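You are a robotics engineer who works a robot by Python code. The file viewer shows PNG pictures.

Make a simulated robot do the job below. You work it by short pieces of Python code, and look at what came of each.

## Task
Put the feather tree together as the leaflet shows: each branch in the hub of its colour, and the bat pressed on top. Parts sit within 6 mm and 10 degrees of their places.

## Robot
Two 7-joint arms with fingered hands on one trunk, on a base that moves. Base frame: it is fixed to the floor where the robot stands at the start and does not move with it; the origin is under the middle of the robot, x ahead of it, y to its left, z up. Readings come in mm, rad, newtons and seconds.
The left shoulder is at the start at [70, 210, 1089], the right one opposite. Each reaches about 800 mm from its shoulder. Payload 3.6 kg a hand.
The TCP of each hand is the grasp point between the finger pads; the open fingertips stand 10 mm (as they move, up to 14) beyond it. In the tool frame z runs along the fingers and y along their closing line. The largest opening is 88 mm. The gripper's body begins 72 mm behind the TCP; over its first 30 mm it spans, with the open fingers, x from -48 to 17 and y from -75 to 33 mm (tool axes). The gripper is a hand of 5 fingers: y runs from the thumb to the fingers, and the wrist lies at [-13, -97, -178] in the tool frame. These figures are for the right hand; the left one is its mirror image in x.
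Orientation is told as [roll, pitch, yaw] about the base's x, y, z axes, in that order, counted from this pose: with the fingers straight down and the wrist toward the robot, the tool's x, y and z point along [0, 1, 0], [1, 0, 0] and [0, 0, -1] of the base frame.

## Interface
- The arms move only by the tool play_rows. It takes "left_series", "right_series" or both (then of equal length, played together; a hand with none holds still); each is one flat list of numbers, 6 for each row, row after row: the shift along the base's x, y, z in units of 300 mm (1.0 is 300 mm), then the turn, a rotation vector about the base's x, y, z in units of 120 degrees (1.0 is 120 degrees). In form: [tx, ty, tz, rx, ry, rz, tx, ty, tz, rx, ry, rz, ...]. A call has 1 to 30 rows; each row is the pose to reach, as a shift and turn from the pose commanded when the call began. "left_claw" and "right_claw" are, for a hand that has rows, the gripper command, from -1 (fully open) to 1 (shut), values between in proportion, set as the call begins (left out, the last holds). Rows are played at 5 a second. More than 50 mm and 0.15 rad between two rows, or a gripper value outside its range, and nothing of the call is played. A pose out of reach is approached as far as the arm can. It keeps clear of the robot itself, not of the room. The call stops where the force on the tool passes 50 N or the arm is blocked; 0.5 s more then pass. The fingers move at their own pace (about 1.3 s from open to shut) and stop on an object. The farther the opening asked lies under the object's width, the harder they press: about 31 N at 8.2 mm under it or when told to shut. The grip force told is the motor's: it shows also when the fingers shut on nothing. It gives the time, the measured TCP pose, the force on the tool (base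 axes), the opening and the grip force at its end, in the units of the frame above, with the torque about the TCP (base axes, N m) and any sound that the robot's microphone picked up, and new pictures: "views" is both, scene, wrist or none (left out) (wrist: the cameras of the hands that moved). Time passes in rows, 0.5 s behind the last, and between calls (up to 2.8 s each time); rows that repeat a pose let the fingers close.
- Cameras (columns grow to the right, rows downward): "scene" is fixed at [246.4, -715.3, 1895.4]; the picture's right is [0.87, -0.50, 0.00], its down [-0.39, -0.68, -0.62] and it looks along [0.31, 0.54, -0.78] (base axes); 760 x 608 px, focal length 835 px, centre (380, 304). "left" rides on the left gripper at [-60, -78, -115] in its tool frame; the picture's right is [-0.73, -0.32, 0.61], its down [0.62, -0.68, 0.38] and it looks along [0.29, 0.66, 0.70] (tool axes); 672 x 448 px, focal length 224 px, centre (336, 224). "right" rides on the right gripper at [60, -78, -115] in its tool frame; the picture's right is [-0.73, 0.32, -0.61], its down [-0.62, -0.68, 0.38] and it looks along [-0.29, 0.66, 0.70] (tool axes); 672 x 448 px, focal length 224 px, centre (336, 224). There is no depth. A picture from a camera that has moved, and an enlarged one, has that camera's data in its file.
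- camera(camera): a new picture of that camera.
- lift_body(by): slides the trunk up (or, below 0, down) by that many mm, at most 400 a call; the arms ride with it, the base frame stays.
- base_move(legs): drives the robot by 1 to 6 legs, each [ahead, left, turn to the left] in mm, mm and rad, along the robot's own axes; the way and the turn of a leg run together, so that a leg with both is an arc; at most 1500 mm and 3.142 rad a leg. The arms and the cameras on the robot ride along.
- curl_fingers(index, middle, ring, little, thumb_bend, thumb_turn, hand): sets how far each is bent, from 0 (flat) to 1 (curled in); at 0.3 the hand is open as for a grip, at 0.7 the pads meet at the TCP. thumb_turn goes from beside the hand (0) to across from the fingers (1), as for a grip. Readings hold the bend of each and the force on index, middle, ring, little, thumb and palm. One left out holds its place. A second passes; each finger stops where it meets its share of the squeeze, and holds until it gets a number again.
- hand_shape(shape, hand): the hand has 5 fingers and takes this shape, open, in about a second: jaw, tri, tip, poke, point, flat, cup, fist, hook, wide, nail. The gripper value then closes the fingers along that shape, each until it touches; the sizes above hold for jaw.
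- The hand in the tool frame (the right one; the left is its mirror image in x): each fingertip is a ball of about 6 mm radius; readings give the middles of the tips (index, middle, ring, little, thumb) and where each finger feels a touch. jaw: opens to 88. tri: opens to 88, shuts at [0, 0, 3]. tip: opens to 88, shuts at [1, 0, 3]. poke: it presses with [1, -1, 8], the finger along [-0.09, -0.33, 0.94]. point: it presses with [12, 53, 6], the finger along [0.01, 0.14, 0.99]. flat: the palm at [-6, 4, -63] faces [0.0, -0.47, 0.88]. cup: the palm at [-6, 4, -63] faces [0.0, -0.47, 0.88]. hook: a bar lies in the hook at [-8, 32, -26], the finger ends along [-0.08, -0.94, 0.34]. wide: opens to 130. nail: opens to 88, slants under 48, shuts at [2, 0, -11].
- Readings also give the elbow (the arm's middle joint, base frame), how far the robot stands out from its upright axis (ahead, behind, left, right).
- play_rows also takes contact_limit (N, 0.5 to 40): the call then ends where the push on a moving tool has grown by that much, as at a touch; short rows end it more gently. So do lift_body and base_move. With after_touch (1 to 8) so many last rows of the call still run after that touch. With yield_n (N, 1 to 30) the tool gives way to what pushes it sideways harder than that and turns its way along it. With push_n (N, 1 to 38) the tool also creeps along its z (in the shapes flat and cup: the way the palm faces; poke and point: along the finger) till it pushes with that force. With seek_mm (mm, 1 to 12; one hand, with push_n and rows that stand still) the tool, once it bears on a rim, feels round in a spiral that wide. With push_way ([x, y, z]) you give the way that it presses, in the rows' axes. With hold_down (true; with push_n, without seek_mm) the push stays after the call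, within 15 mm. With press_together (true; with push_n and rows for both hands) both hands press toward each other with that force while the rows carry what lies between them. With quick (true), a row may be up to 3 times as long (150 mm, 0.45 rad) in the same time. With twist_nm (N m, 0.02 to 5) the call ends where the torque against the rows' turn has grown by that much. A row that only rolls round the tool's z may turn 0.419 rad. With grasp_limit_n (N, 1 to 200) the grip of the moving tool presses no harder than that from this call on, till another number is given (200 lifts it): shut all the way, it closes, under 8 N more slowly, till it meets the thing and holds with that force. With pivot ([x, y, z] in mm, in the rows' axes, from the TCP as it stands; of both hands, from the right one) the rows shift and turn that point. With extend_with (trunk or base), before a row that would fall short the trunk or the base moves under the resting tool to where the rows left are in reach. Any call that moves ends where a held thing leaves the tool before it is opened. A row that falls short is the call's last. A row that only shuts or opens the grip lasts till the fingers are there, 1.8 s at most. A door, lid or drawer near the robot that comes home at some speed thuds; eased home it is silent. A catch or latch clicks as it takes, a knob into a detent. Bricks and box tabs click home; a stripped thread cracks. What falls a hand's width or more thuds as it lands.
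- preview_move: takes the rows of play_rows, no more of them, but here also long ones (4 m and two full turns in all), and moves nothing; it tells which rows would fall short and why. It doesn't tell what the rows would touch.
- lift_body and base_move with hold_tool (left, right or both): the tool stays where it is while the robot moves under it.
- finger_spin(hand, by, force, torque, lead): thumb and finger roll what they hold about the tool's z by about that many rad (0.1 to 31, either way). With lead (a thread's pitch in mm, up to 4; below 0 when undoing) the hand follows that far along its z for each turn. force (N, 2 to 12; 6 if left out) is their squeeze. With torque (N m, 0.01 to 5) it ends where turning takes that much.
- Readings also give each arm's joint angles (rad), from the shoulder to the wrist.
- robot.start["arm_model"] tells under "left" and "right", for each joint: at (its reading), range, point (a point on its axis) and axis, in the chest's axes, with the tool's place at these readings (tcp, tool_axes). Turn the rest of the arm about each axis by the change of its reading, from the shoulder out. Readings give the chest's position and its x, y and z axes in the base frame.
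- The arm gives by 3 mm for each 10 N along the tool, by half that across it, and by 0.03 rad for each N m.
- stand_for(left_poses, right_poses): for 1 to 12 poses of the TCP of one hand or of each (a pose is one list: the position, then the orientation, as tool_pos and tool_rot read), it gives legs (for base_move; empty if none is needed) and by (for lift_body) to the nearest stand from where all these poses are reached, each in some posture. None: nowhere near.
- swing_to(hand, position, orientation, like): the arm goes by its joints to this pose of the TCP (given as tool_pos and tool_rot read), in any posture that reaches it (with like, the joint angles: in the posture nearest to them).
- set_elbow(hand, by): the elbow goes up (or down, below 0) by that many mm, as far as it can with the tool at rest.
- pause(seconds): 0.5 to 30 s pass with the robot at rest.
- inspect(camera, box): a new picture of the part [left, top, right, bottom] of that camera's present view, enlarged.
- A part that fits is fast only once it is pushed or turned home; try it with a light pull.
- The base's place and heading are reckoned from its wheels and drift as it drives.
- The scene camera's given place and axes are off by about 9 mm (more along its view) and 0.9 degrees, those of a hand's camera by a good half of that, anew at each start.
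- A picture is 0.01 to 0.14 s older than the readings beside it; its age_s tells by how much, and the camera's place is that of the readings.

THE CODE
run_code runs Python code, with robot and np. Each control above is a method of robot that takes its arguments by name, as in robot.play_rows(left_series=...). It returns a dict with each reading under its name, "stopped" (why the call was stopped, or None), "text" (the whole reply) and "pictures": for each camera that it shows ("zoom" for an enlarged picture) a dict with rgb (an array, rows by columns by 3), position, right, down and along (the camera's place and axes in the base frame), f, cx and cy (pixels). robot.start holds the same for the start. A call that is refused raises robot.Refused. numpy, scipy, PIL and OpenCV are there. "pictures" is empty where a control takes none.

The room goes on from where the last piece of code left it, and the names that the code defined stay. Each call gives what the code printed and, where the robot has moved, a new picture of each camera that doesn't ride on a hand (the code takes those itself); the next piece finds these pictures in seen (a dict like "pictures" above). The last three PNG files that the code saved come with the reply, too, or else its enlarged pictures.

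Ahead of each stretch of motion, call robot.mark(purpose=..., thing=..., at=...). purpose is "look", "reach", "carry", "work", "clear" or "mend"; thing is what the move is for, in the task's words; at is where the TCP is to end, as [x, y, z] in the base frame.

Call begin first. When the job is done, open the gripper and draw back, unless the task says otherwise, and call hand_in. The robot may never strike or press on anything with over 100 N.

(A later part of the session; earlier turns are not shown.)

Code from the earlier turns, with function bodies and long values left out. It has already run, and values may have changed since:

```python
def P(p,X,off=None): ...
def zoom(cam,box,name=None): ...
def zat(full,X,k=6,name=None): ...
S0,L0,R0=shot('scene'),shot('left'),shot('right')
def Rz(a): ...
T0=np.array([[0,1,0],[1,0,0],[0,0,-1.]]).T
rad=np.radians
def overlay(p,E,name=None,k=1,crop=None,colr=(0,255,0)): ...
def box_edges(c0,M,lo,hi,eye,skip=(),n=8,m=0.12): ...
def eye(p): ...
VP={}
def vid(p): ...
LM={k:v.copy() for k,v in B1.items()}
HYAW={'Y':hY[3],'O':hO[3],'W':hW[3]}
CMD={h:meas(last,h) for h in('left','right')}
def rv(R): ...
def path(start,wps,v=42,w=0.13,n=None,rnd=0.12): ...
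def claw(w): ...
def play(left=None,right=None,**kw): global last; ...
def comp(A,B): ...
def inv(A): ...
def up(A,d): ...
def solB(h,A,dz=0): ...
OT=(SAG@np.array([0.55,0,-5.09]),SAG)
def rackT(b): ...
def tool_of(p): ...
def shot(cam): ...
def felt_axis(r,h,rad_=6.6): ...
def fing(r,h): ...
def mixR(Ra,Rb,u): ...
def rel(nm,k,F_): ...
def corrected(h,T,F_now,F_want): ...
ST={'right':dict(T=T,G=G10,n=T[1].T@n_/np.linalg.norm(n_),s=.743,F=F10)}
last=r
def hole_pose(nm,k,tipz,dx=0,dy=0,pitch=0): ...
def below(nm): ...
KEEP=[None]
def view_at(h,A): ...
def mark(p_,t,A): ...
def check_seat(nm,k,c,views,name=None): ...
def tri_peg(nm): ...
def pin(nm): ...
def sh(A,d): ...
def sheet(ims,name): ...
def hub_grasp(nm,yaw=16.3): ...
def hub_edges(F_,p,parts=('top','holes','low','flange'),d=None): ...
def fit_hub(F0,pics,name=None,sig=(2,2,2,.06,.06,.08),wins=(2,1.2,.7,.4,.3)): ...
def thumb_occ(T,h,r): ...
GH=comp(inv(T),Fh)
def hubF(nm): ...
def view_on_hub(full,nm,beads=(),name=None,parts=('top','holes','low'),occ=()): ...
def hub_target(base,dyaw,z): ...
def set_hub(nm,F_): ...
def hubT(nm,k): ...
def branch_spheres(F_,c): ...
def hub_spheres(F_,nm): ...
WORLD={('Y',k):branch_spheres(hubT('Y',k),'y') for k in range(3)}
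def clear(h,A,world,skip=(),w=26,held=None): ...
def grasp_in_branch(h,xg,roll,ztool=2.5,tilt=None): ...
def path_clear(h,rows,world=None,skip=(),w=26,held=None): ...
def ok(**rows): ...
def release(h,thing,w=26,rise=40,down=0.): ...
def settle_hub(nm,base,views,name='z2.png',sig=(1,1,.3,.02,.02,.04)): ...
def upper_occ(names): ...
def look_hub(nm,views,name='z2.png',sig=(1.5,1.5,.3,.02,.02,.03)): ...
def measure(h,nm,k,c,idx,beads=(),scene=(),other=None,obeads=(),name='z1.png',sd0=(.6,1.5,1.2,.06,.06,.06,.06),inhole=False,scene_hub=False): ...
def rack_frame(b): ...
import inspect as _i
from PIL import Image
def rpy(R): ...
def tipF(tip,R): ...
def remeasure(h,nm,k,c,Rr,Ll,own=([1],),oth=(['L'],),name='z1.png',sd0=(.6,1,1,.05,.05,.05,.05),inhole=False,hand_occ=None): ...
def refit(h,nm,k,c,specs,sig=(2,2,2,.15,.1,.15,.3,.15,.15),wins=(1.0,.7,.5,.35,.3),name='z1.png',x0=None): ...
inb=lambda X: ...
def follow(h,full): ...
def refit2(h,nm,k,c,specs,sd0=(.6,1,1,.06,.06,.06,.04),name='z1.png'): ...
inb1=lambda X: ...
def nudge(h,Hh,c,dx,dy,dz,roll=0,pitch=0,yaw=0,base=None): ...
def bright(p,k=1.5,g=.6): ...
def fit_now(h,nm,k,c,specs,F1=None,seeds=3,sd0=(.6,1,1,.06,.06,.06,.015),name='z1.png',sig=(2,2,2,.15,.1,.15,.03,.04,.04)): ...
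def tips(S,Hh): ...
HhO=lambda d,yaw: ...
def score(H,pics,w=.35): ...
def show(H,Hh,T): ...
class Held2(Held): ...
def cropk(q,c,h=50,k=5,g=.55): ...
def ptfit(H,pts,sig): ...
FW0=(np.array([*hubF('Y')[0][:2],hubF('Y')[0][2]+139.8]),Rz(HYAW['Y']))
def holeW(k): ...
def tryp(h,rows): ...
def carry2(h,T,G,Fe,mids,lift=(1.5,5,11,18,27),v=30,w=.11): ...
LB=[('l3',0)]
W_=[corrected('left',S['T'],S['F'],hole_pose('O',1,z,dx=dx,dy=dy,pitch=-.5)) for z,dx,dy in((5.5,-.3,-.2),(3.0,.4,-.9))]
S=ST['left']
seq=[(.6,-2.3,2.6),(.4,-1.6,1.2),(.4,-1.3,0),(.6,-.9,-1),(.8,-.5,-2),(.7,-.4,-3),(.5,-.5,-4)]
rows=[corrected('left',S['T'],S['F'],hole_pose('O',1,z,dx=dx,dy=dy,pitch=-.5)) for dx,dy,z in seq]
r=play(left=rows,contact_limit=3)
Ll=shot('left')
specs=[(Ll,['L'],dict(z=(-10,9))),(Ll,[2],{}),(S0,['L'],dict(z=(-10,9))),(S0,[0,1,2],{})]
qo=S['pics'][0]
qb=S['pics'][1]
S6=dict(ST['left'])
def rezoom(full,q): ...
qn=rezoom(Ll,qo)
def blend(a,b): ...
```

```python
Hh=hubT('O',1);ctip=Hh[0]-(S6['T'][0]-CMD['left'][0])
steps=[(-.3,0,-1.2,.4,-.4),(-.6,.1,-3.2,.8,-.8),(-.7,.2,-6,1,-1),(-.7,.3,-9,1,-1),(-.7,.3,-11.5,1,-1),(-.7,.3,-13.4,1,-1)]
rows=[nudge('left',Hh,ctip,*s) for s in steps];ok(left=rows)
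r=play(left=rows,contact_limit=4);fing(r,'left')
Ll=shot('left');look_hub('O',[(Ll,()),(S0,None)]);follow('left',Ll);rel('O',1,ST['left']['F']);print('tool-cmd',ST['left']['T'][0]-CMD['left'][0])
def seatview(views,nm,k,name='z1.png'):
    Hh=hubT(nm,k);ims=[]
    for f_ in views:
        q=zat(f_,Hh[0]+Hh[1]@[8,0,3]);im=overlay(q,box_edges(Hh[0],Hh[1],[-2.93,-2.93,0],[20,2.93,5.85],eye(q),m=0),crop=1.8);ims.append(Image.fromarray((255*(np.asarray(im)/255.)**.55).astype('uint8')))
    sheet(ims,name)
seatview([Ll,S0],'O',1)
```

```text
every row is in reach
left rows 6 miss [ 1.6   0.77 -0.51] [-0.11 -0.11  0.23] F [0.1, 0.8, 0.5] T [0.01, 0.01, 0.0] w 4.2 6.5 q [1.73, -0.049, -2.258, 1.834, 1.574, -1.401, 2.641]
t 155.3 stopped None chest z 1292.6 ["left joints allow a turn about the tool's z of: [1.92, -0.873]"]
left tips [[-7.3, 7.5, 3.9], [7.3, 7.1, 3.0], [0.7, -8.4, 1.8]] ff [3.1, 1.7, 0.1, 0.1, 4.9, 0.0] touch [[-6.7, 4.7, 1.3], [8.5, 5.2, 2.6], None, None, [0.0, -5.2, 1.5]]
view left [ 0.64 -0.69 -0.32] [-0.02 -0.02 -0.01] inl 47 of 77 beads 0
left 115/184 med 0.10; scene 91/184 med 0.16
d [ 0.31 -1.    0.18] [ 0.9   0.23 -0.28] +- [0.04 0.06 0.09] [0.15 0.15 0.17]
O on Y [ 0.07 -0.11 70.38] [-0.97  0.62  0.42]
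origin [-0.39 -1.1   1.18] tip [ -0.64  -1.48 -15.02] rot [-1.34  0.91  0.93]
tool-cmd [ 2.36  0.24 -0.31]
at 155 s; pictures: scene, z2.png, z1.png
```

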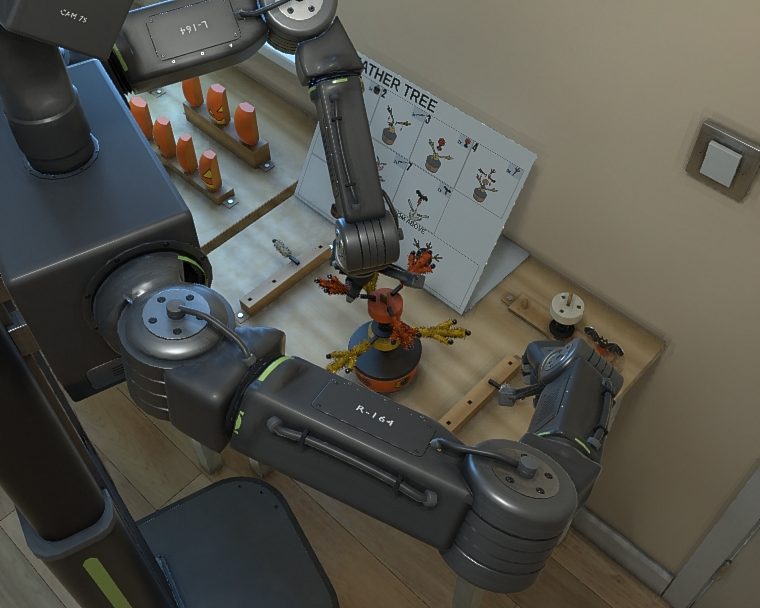

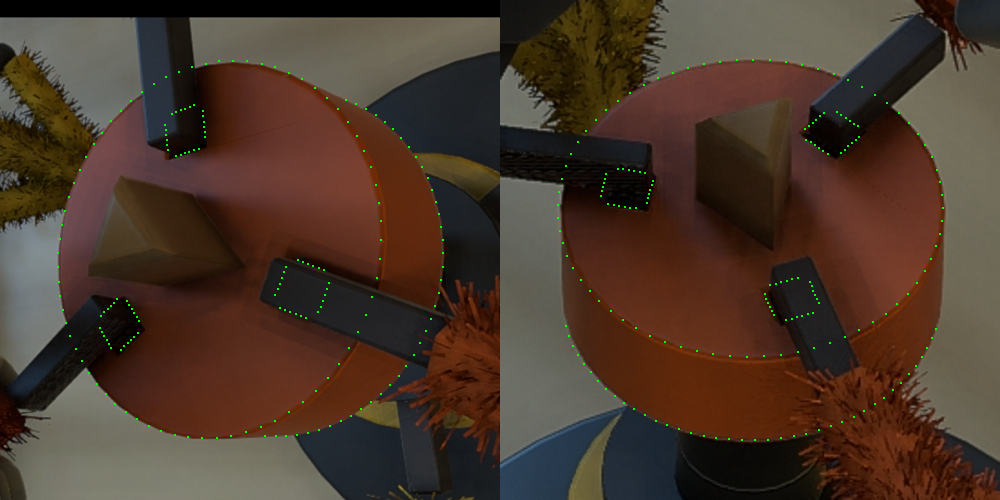

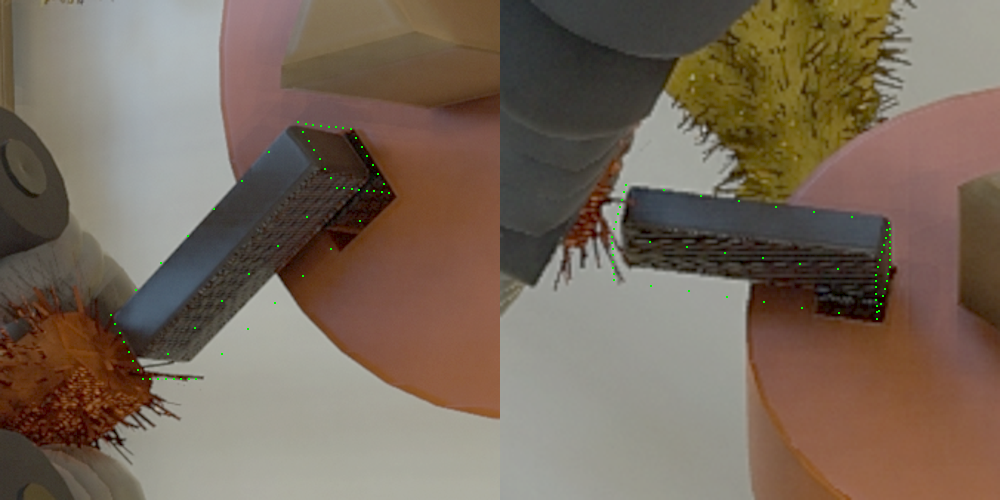

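```python
c0=CMD['left'];Hh=hubT('O',1);ctip=Hh[0]-(ST['left']['T'][0]-CMD['left'][0])
rows=[nudge('left',Hh,ctip,.1,.2,-1,0,-.3),nudge('left',Hh,ctip,.2,.4,-1.9,0,-.5)]
r=play(left=rows,contact_limit=4);fing(r,'left')
Ll=shot('left');view_on_hub(Ll,'O');seatview([Ll,S0],'O',1)
WORLD['O',1]=branch_spheres(hubT('O',1),'o')
WAIT_L2=(np.array([620,195,1005.]),Rz(rad(-55))@T0)
gl3=grasp_in_branch('left',33,8,1.5);A3=comp(comp(rackT('l3'),inv(OT)),gl3);E3=comp(comp(holeW(2),inv(OT)),gl3);print(A3[0],rpy(A3[1]),E3[0],rpy(E3[1]))
c0=CMD['left']
for wl in (WAIT_L2,(np.array([600,200,1005.]),Rz(rad(-60))@T0)):
    seq=[up(c0,40),wl,up(A3,60),A3,up(A3,30),(np.array([625,120,980.]),mixR(A3[1],E3[1],.5)),up(E3,25),E3]
    v=view_at('left',wl);print(tryp('left',seq),solB('left',wl)[:2],P(v,[FW0[0],FW0[0]+[0,0,50],FW0[0]+[0,0,100],hubF('Y')[0],LM['l3',0]]))
AW=hub_grasp('W');print(AW[0],tryp('right',[up(AW,60),AW,up(AW,30)]),solB('right',AW)[:2])
```

```text
left rows 2 miss [0.97 1.92 1.2 ] [-0.16  0.08  0.2 ] F [0.1, 2.0, 1.4] T [0.0, -0.02, -0.01] w 4.3 6.6 q [1.724, -0.051, -2.258, 1.827, 1.58, -1.405, 2.634]
t 156.1 stopped None chest z 1292.6 ["left joints allow a turn about the tool's z of: [1.92, -0.873]"]
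left tips [[-7.5, 5.6, 4.0], [7.3, 7.1, 3.0], [0.7, -8.4, 1.8]] ff [2.8, 1.7, 0.1, 0.0, 4.9, 0.0] touch [[-6.2, 3.8, 1.5], [7.9, 5.1, 1.8], None, None, [0.3, -4.7, 0.9]]
view left [ 1.89 -0.71  0.24] [-0.01  0.   -0.02] inl 95 of 184 beads 0
[590.81 225.27 795.64] [12.75  7.81 18.17] [ 640.28   -9.89 1014.81] [13.9   7.77 -9.54]
every row is in reach (np.float64(0.2909672427842902), array([-0.05,  1.1 , -0.11,  2.22,  1.32, -1.12, -0.36])) [[358.67  46.49]
 [331.7   -0.92]
 [294.6  -66.13]
 [405.81 129.35]
 [457.56 356.91]]
every row is in reach (np.float64(0.26401666527180945), array([-0.17,  1.1 ,  0.  ,  2.25,  1.39, -1.14, -0.49])) [[330.49  66.04]
 [302.42  26.45]
 [265.12 -26.16]
 [381.59 138.11]
 [442.68 347.35]]
[ 918.6  -144.49  831.33] every row is in reach (-1, None)
at 156 s; pictures: scene, z1.png
```

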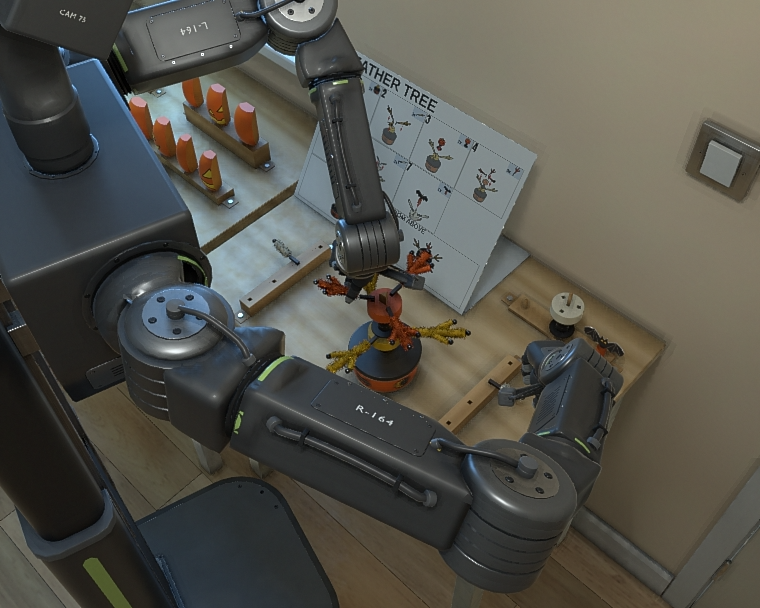

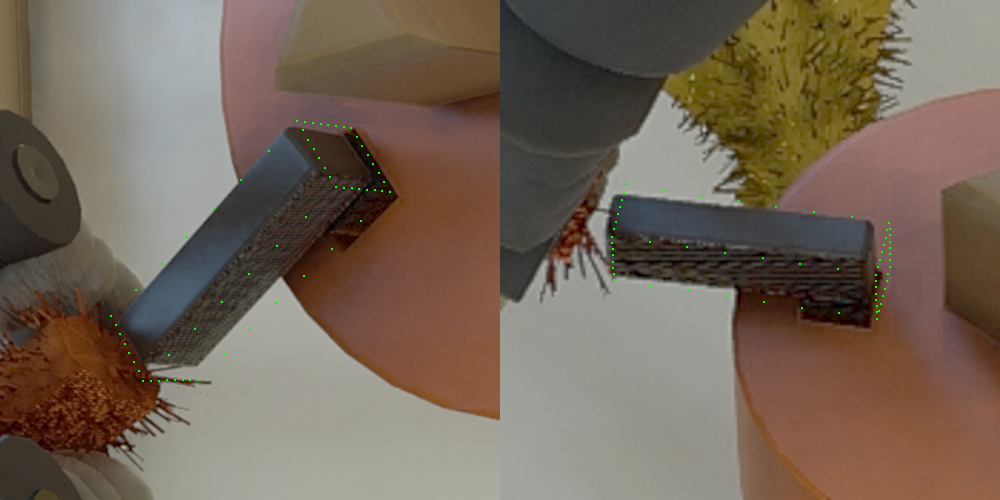

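```python
VP.pop(vid(Ll));look_hub('O',[(Ll,()),(S0,None)]);follow('left',Ll);rel('O',1,ST['left']['F'])
KEEP[0]=below('O')
specs=[(Ll,['bar'],{}),(Ll,[2],{}),(S0,['bar'],{}),(S0,[0,1,2],{})]
D=fit_now('left','O',1,'o',specs,seeds=2,sd0=(.6,1,1.2,.05,.06,.05,.03),sig=(3,3,3,.15,.1,.15,.08,.05,.05));tips(ST['left'],hubT('O',1));KEEP[0]=None;print(ST['left']['n'],felt_axis(last,'left'))
```

```text
view left [ 0.79 -0.34 -0.21] [-0.   -0.02 -0.01] inl 44 of 76 beads 0
left 104/184 med 0.10; scene 107/184 med 0.13
d [-0.92  0.65 -0.07] [-0.5  -0.83  0.28] +- [0.05 0.06 0.09] [0.17 0.16 0.17]
O on Y [-0.85  0.53 70.31] [-1.47 -0.21  0.71]
origin [-0.17 -0.93 -0.26] tip [ -0.03  -1.16 -16.45] rot [-0.8  -0.5   0.69]
coarse [-0.1  -0.32  0.29] [-2.74  1.03 -0.81] 0.01 score 0.91
left 64/84 med 0.04; left 22/28 med 0.14; scene 59/93 med 0.09; scene 47/84 med 0.13
d [-0.33  0.23  1.53] [ 0.35  1.28 -0.48] s 0.618 [-0.   -0.09] +- [0.09 0.16 0.21] [0.88 0.42 0.2 ] [0.03 0.02 0.02]
origin [-0.52 -0.69  1.27] tip [ -0.74  -0.81 -14.93] rot [-0.45  0.78  0.2 ]
coarse [-0.1  -0.31  0.31] [-2.79  1.   -0.8 ] 0.01 score 0.91
left 64/84 med 0.04; left 22/28 med 0.14; scene 57/91 med 0.09; scene 47/84 med 0.13
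d [-0.33  0.23  1.53] [ 0.38  1.29 -0.48] s 0.619 [-0.   -0.09] +- [0.1  0.16 0.21] [0.9  0.42 0.2 ] [0.03 0.02 0.02]
origin [-0.52 -0.69  1.27] tip [ -0.74  -0.81 -14.93] rot [-0.42  0.78  0.2 ]
scores [np.float64(2.85), np.float64(2.85)]
left 64/84 med 0.04; left 23/28 med 0.14; scene 63/97 med 0.08; scene 47/84 med 0.13
d [-0.33  0.22  1.53] [ 0.33  1.28 -0.48] s 0.617 [-0.   -0.09] +- [0.09 0.16 0.2 ] [0.84 0.42 0.2 ] [0.03 0.02 0.02]
origin [-0.52 -0.69  1.27] tip [ -0.74  -0.82 -14.93] rot [-0.48  0.77  0.2 ]
axis [array([-6.68, -1.48, -3.87]), array([ 0.47, -1.27, -3.39]), array([ 7.63, -1.06, -2.9 ])]
phys [ -0.74  -0.82 -14.93] drawn [ -0.83   2.09 -13.85] n in branch [ 0.03 -0.93 -0.35] s 0.617 AXP in tool [ 0.47 -1.27 -3.39]
[-0.1   0.98  0.18] [ 0.58  0.7  -1.69]
at 156 s; pictures: z2.png, z1.png
```

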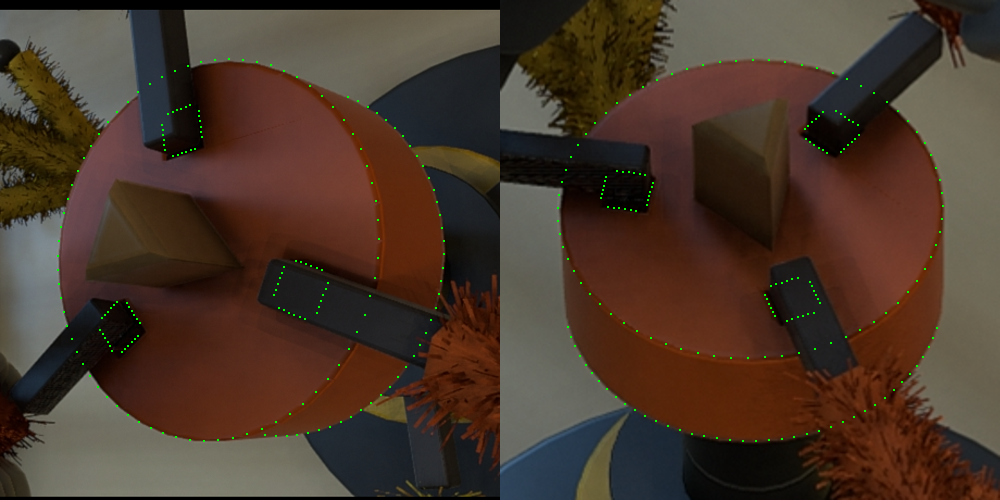

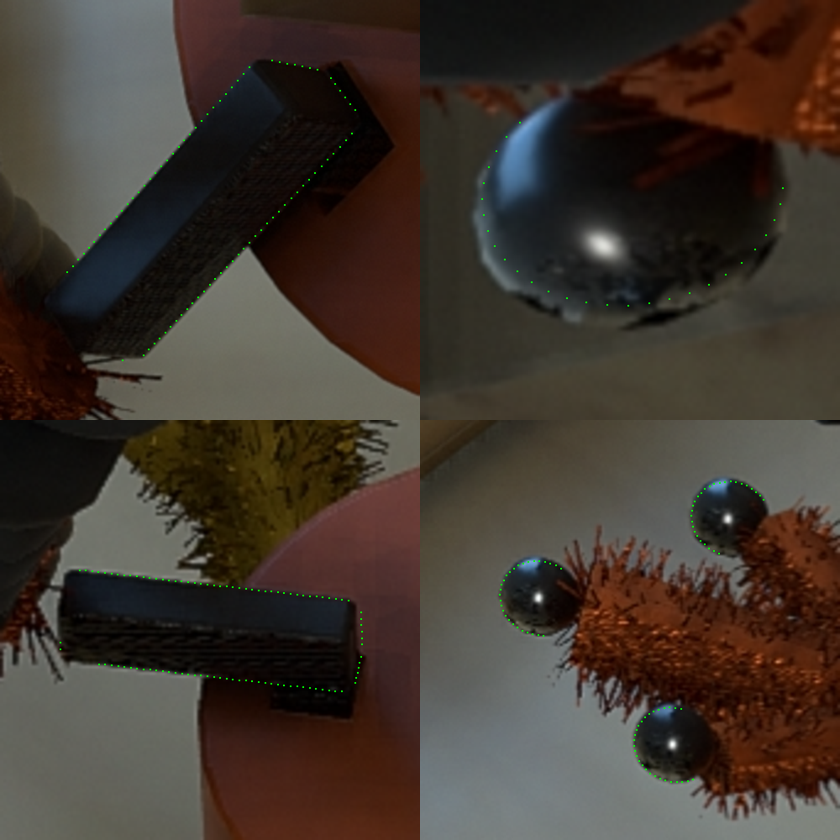

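```python
WAIT_L2=(np.array([605,200,1005.]),Rz(rad(-60))@T0)
c0=CMD['left'];zl=-c0[1][:,2]*.5+np.array([0,0,.5])
L0=[c0,c0,sh(c0,zl*6),sh(c0,zl*18)]
L_=L0+path(L0[-1],[(c0[0]+[-4,14,52],mixR(c0[1],WAIT_L2[1],.08)),(np.array([605,110,1008.]),mixR(c0[1],WAIT_L2[1],.55)),WAIT_L2],v=36,w=.13)
AW=hub_grasp('W');Apre=sh(AW,[1.5,1.2,2.5])
R_=path(CMD['right'],[(np.array([850,-205,925.]),mixR(CMD['right'][1],AW[1],.75)),up(Apre,58),up(Apre,20),Apre],v=30,w=.12,n=len(L_)-2);R_=[CMD['right']]+R_+[R_[-1]]
print(len(L_),len(R_));path_clear('left',L_,w=24);print([clear('left',A,WORLD,w=24)[0] for A in L_[:9]])
Wd=dict(WORLD);Wd['pinW']=np.array([[*(LM['W','c']+[0,0,z]),3.5] for z in range(0,31,5)]);path_clear('right',R_,Wd,w=68)
print([tuple(A[0].round()) for A in R_]);ok(left=L_,right=R_)
```

```text
21 21
clearance [((0.6, ('O', 1), 1), 2.5), ((0.9, ('O', 1), 1), 2), ((2.0, ('O', 1), 1), 1.5)]
[3.6, 3.6, 0.9, 2.8, 7.7, 23.5, 30.8, 32.3, 39.4]
clearance [((9.0, 'pinW', 15), 19), ((9.0, 'pinW', 15), 20), ((9.0, 'pinW', 15), 19.5)]
[(np.float64(730.0), np.float64(-290.0), np.float64(935.0)), (np.float64(735.0), np.float64(-287.0), np.float64(935.0)), (np.float64(749.0), np.float64(-277.0), np.float64(933.0)), (np.float64(763.0), np.float64(-267.0), np.float64(932.0)), (np.float64(777.0), np.float64(-256.0), np.float64(931.0)), (np.float64(792.0), np.float64(-246.0), np.float64(930.0)), (np.float64(806.0), np.float64(-236.0), np.float64(929.0)), (np.float64(820.0), np.float64(-226.0), np.float64(928.0)), (np.float64(834.0), np.float64(-216.0), np.float64(926.0)), (np.float64(848.0), np.float64(-206.0), np.float64(924.0)), (np.float64(861.0), np.float64(-195.0), np.float64(920.0)), (np.float64(874.0), np.float64(-184.0), np.float64(914.0)), (np.float64(886.0), np.float64(-173.0), np.float64(908.0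)), (np.float64(899.0), np.float64(-162.0), np.float64(902.0)), (np.float64(910.0), np.float64(-152.0), np.float64(895.0)), (np.float64(918.0), np.float64(-145.0), np.float64(885.0)), (np.float64(920.0), np.float64(-143.0), np.float64(869.0)), (np.float64(920.0), np.float64(-143.0), np.float64(852.0)), (np.float64(920.0), np.float64(-143.0), np.float64(838.0)), (np.float64(920.0), np.float64(-143.0), np.float64(834.0)), (np.float64(920.0), np.float64(-143.0), np.float64(834.0))]
every row is in reach
at 156 s; pictures: scene
```

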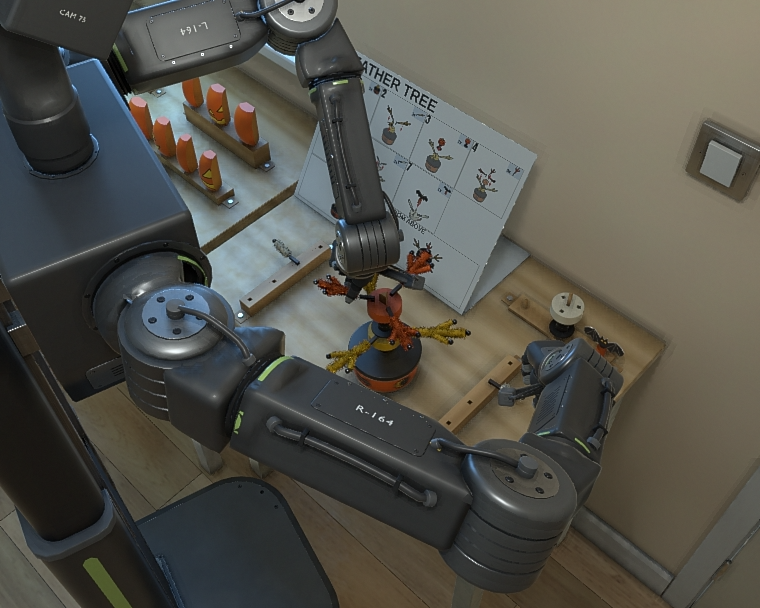

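```python
zl=-c0[1][:,2]
L0=[c0,c0,sh(c0,zl*6),sh(c0,zl*18)]
L_=L0+path(L0[-1],[(c0[0]+zl*30+[0,8,22],mixR(c0[1],WAIT_L2[1],.08)),(np.array([605,110,1008.]),mixR(c0[1],WAIT_L2[1],.55)),WAIT_L2],v=36,w=.13)
for w in (24,28):print([clear('left',A,WORLD,w=w) for A in L_[:6]])
assert len(L_)==len(R_);ok(left=L_,right=R_)
mark('reach','white hub',AW)
r=play(left=L_,right=R_,left_claw=claw(27),right_claw=claw(68));fing(r,'right');print(r['left_elbow'],r['right_elbow']);assert not r['stopped']
Rr=shot('right');Ll=shot('left')
Image.fromarray(Rr['rgb']).resize((1344,896),Image.LANCZOS).save('a.png');Image.fromarray(Ll['rgb']).resize((1344,896),Image.LANCZOS).save('b.png')
```

```text
[(3.6, ('O', 1), 1), (3.6, ('O', 1), 1), (1.7, ('O', 1), 1), (5.2, ('O', 1), 1), (11.4, ('O', 1), 1), (29.2, ('O', 1), 2)]
[(5.0, ('O', 1), 1), (5.0, ('O', 1), 1), (3.3, ('O', 1), 1), (6.5, ('O', 1), 1), (12.5, ('O', 1), 1), (29.8, ('O', 1), 2)]
every row is in reach
left rows 21 miss [ 0.2  0.5 -0.5] [-0.14  0.12  0.47] F [-0.1, -0.7, 0.6] T [-0.01, 0.03, 0.01] w 26.4 0.1 q [2.087, 1.468, -2.513, 2.25, 1.592, -0.592, -0.407]
right rows 21 miss [ 0.1   2.19 -1.23] [-0.5   0.09  0.37] F [0.5, -0.9, 0.6] T [0.01, 0.03, 0.02] w 67.5 0.0 q [1.124, 0.012, -1.829, 0.304, 1.621, -0.422, 0.077]
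t 162.6 stopped None chest z 1290.0 ["left joints allow a turn about the tool's z of: [3.142, -0.873]", "right joints allow a turn about the tool's z of: [0.0, 0.0]"]
right tips [[7.8, 38.5, 3.4], [-7.2, 38.9, 2.8], [0.3, -41.1, 2.6]] ff [0.0, 0.0, 0.1, 0.0, 0.1, 0.0] touch None
[356.7, 464.3, 1296.8] [576.6, -234.1, 1151.2]
at 163 s; pictures: scene, a.png, b.png
```

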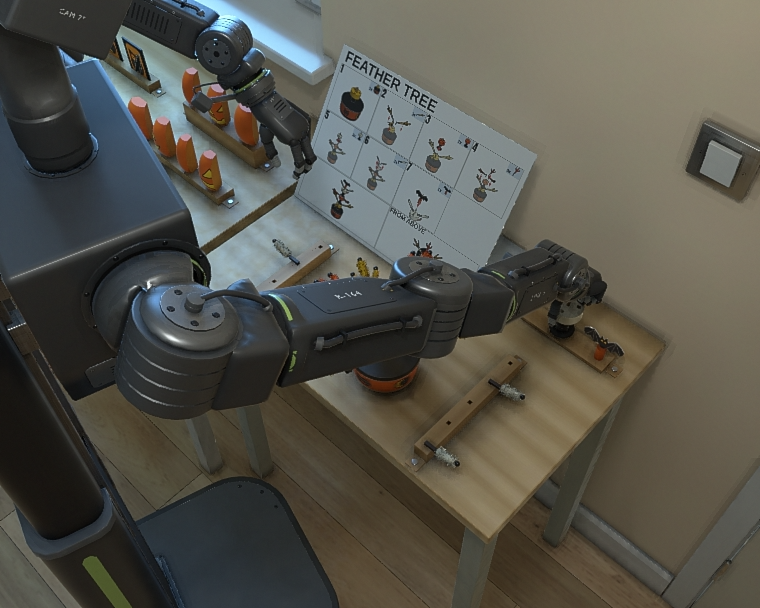

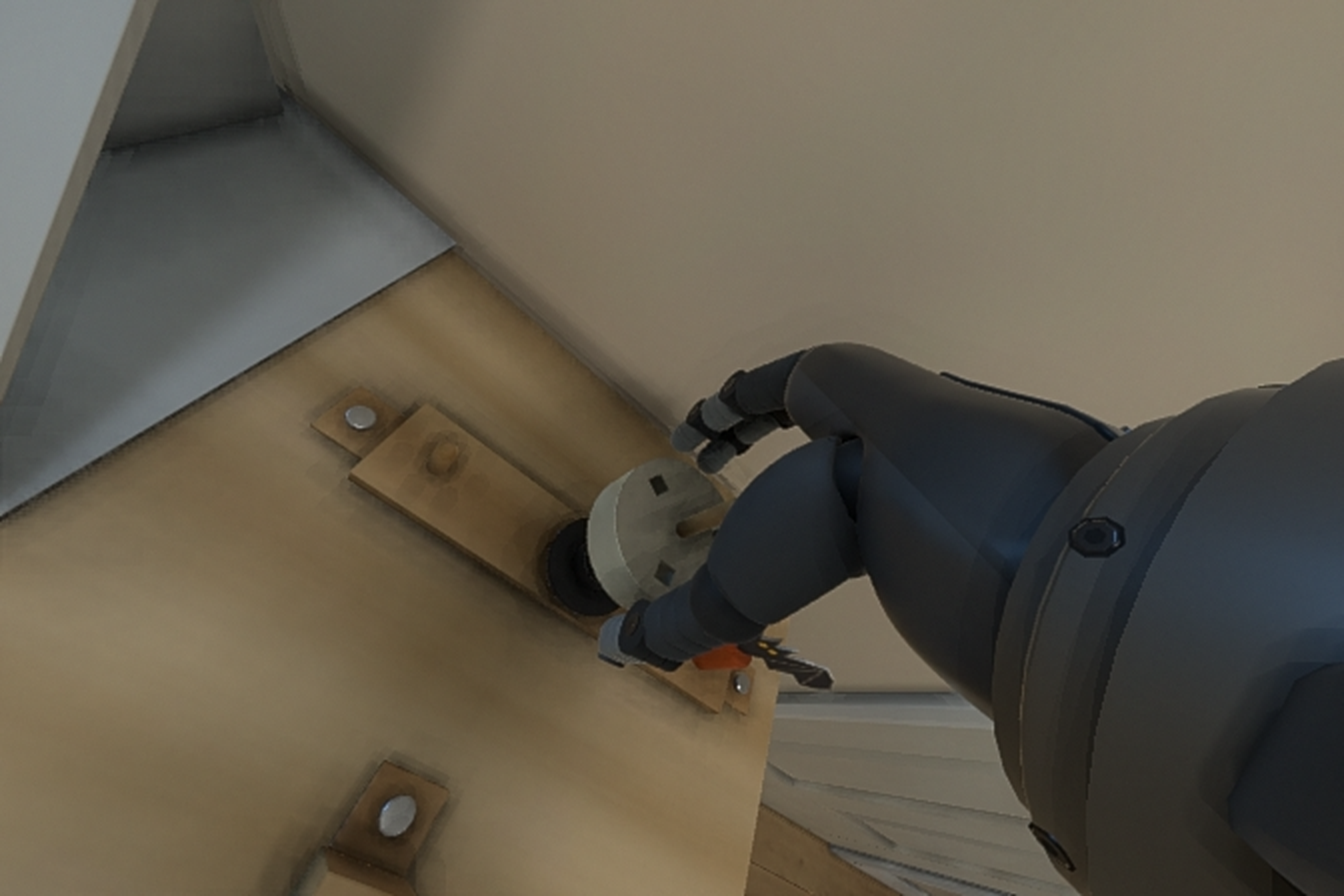

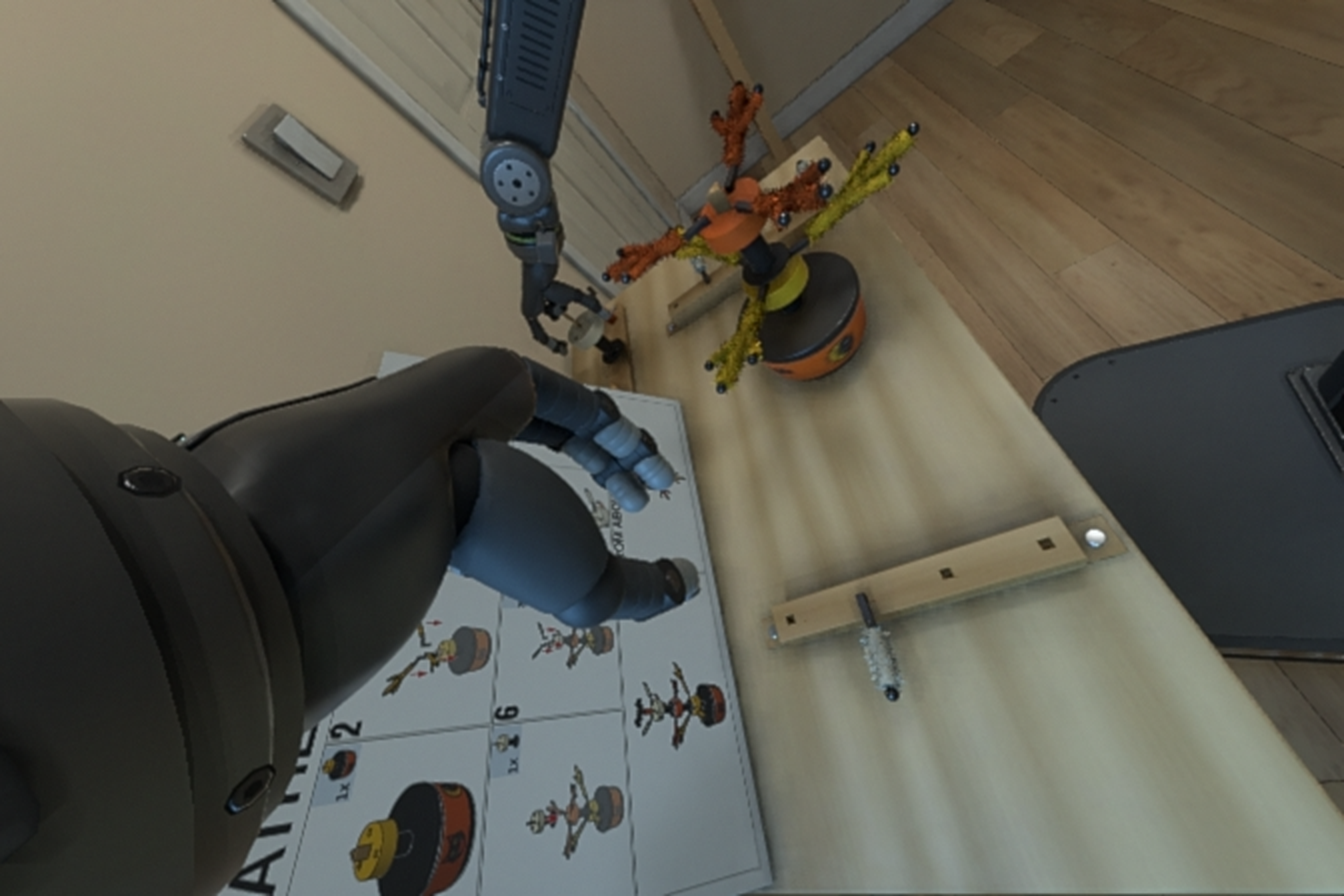

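```python
print(last['chest position'],GH[0],np.degrees(rv(GH[1]@T0)))
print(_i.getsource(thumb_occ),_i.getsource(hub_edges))
look_hub('O',[(Ll,LB)],name='z3.png')
D=check_seat('O',1,'o',[(Ll,[['bar'],[0,1,2]])],'z3.png')
T=tool_of(Rr);F0=hubF('W');q=zat(Rr,F0[0]+[0,0,-22],k=3.6);q['use']=('top','holes','low','flange');q['occ']=[thumb_occ(T,'right',last)]
Fh=fit_hub(F0,[q],'z2.png',sig=(3,3,2,.01,.01,.08),wins=(4,3,2,1.2,.7,.4,.3));Gh=comp(inv(T),Fh);print('hub in tool',Gh[0],np.degrees(rv(Gh[1]@inv(GH)[1])),'tool-cmd',T[0]-CMD['right'][0],np.degrees(np.arctan2(Fh[1][1,0],Fh[1][0,0])))
BATV=[zat(Rr,np.array([940,-219,795.]),name='a.png')]
```

```text
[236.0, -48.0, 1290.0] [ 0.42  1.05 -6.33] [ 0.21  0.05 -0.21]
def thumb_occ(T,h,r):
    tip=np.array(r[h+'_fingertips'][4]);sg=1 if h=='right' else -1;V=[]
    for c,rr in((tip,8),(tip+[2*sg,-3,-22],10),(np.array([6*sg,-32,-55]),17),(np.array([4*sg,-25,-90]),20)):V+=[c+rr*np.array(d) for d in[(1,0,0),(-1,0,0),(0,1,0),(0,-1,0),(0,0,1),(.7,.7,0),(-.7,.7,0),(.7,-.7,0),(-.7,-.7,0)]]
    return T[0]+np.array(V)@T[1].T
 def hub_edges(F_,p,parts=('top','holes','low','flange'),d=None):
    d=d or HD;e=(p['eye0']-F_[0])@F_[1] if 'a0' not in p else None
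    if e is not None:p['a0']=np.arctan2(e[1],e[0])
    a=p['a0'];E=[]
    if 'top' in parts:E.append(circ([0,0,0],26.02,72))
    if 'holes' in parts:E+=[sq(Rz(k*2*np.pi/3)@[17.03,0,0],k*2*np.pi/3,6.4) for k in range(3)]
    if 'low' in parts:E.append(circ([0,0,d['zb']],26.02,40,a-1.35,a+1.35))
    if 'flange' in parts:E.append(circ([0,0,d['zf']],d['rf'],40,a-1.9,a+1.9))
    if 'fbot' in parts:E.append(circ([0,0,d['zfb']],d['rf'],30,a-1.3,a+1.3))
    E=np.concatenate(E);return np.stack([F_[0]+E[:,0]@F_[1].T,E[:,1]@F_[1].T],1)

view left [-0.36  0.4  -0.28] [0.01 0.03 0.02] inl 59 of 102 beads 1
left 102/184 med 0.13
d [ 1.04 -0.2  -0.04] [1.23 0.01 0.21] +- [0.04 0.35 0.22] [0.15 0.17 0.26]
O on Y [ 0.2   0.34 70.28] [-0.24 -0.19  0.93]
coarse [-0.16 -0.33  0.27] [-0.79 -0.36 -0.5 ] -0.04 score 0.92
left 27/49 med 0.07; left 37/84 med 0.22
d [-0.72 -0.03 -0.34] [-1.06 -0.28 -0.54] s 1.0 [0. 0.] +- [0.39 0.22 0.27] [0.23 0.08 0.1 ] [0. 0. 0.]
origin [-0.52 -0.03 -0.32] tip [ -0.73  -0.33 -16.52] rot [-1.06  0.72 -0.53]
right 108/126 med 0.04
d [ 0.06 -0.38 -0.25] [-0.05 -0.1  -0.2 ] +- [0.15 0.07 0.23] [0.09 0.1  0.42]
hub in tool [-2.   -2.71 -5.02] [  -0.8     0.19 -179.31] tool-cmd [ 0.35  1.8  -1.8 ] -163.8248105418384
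at 163 s; pictures: z3.png, z2.png, a.png
```

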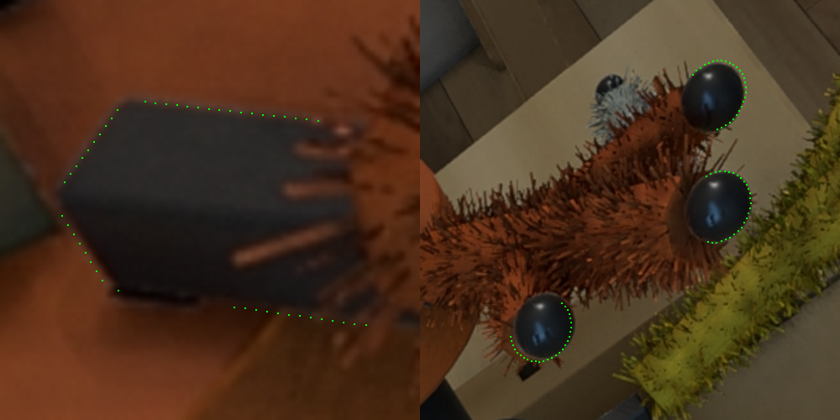

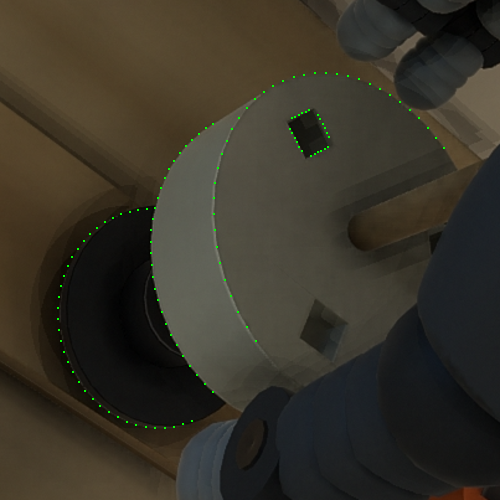

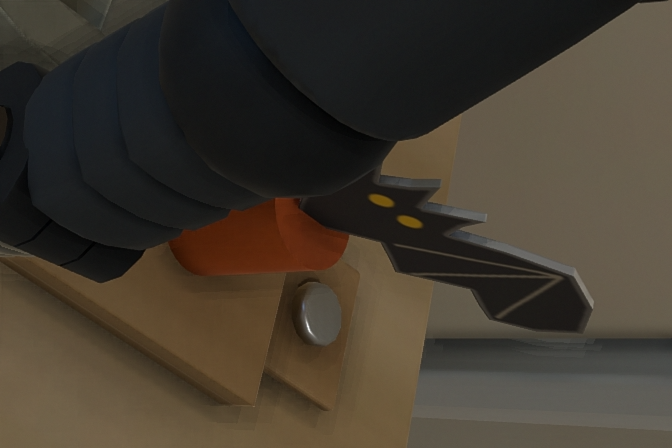

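```python
FWs=Fh;d=T[1]@(Gh[0]-[0.2,0,-6]);A=sh(CMD['right'],d);print(d);ok(right=[A,up(A,30)])
r=play(right=[A]*5,right_claw=1.0,grasp_limit_n=18);fing(r,'right')
Rr=shot('right');T=tool_of(Rr);q=zat(Rr,Fh[0]+[0,0,-22],k=3.6);q['use']=('top','holes','low','flange');q['occ']=[thumb_occ(T,'right',last)]
Fh2=fit_hub(Fh,[q],'z2.png',sig=(3,3,2,.04,.04,.08),wins=(3,2,1.2,.7,.4,.3));GH_O=GH;GH=comp(inv(T),Fh2);print('hub in tool',GH[0],'tool-cmd',T[0]-CMD['right'][0],np.degrees(rv(Fh2[1]@Rz(-rad(196.3)))))
```

```text
[-1.97 -2.89 -0.95]
every row is in reach
right rows 5 miss [ 0.37  1.78 -1.68] [-0.5   0.09  0.37] F [-0.5, 0.2, -0.8] T [0.02, 0.01, 0.0] w 42.7 18.1 q [1.136, 0.047, -1.866, 0.374, 1.583, -0.412, 0.155]
t 164.3 stopped None chest z 1290.0 ["right joints allow a turn about the tool's z of: [0.0, 0.0]"]
right tips [[7.6, 27.4, 2.5], [-8.5, 27.0, 3.3], [0.4, -30.2, 2.7]] ff [8.5, 7.4, 0.1, 0.0, 16.9, 0.0] touch [[6.5, 23.4, 3.3], [-6.6, 24.2, 3.7], None, None, [-0.4, -27.3, 3.1]]
right 107/127 med 0.04
d [1.02 0.54 0.03] [-0.15  0.77 -0.3 ] +- [0.16 0.07 0.23] [0.09 0.1  0.42]
hub in tool [-0.1  -1.39 -6.29] tool-cmd [ 0.76  1.68 -2.06] [ 0.38 -0.58 -0.42]
at 164 s; pictures: scene, z2.png
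```

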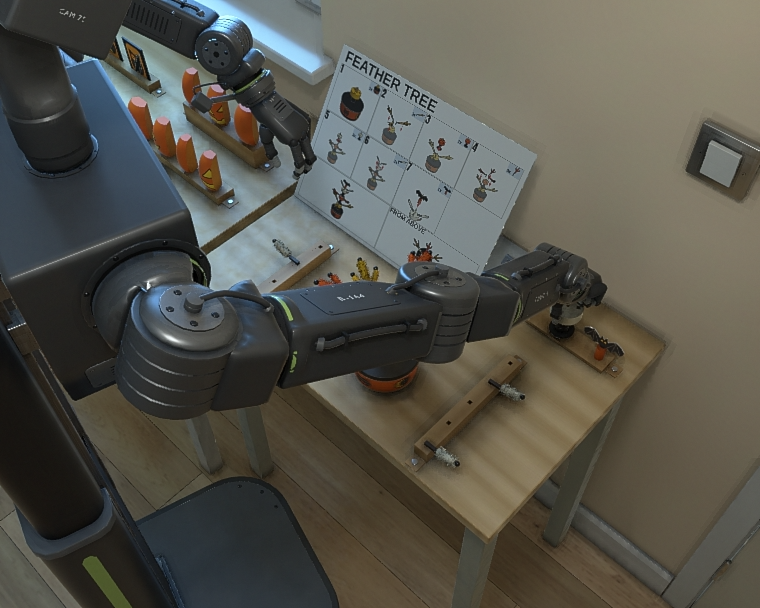

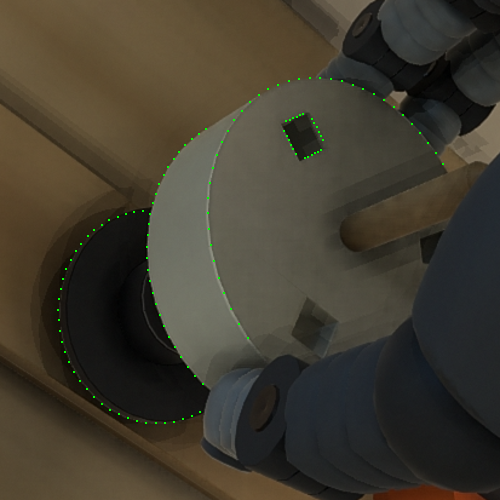

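```python
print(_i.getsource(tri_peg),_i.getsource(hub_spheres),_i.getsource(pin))
FOn=(np.array([*hubF('Y')[0][:2],hubF('Y')[0][2]+69.9])+[0.1,0.1,0],Rz(HYAW['Y']-np.pi+rad(1.)));set_hub('O',FOn)
c0=CMD['right'];Gi=inv(GH);Ft=hub_target('O',np.pi,94);off=np.array([-1.2,-.8,-.3])
rows=[up(c0,d) for d in(1.5,5,11,19,29)]
wp=[(np.array([905,-142,915.]),Fh2[1]),(np.array([810,-125,1010.]),mixR(Fh2[1],Ft[1],.5)),(np.array([700,-88,1056.]),Ft[1]),up(Ft,20),Ft]
W_=[comp(w_,Gi) for w_ in wp];W_=[(a-off*u,b) for (a,b),u in zip(W_,(-.8,0,1,1,1))]
rows+=path(rows[-1],W_,v=32,w=.1);rows+=[rows[-1]]
heldH=hub_spheres(GH) if hub_spheres.__code__.co_argcount==1 else None
print(len(rows),[clear('right',A,WORLD,w=44,held=heldH) [0] for A in rows]);ok(right=rows+[up(rows[-1],-25)])
```

```text
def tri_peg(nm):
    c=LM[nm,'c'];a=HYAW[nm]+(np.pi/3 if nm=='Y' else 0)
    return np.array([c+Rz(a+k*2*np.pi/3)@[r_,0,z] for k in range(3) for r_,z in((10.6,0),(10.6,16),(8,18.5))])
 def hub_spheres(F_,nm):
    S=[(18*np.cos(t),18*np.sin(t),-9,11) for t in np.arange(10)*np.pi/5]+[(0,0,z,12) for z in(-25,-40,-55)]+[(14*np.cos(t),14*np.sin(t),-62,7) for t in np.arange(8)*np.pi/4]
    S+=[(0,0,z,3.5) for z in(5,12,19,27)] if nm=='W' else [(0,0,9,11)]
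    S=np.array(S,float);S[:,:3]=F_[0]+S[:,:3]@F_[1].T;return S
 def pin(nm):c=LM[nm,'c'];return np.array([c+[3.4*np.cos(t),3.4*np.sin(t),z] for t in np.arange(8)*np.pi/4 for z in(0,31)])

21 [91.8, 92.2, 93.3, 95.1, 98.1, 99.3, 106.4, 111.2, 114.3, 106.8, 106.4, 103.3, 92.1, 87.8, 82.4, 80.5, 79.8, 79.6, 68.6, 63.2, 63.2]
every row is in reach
at 164 s; pictures: scene
```

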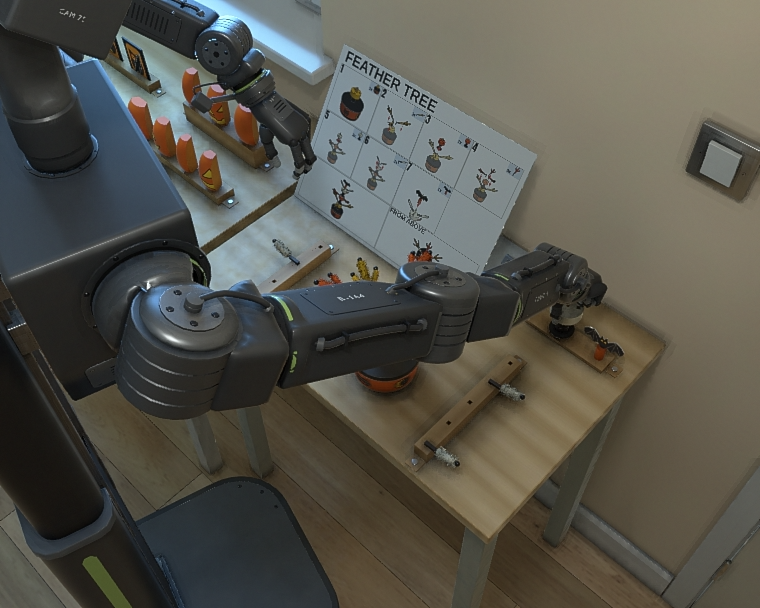

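```python
heldH=hub_spheres(GH,'W');cl=[clear('right',A,WORLD,w=44,held=heldH) for A in rows];print([c[0] for c in cl],cl[-1]);assert min(c[0] for c in cl[:-3])>12
mark('carry','white hub',up(rows[-1],-24))
r=play(right=rows);fing(r,'right');print(r['right_elbow']);assert not r['stopped']
Rr=shot('right');Ll=shot('left')
Image.fromarray(Rr['rgb']).resize((1344,896),Image.LANCZOS).save('a.png');bright(zat(Ll,hubF('O')[0]+[0,0,40],k=4)).save('b.png')
```

```text
[91.8, 92.2, 93.3, 95.1, 98.1, 99.3, 106.4, 111.2, 114.3, 96.7, 82.8, 73.9, 65.8, 44.9, 35.0, 35.8, 36.2, 24.4, 13.0, 7.3, 7.3] (7.3, 'O', 39)
right rows 21 miss [-1.34  0.95  0.15] [-0.17  0.15 -0.24] F [-0.1, 0.6, -0.9] T [0.0, -0.05, 0.0] w 39.8 17.8 q [1.71, 0.438, -2.019, 2.283, 0.738, -1.237, 1.733]
t 169.6 stopped None chest z 1286.2 ["right joints allow a turn about the tool's z of: [1.92, -0.873]"]
right tips [[6.8, 27.0, 3.4], [-6.9, 27.3, 3.2], [-0.5, -29.8, 2.2]] ff [9.6, 9.9, 0.0, 0.0, 18.2, 0.0] touch [[5.5, 23.9, 2.5], [-6.0, 24.7, 2.2], None, None, [-1.7, -27.4, 2.0]]
[592.9, -366.1, 1314.1]
at 170 s; pictures: scene, a.png, b.png
```

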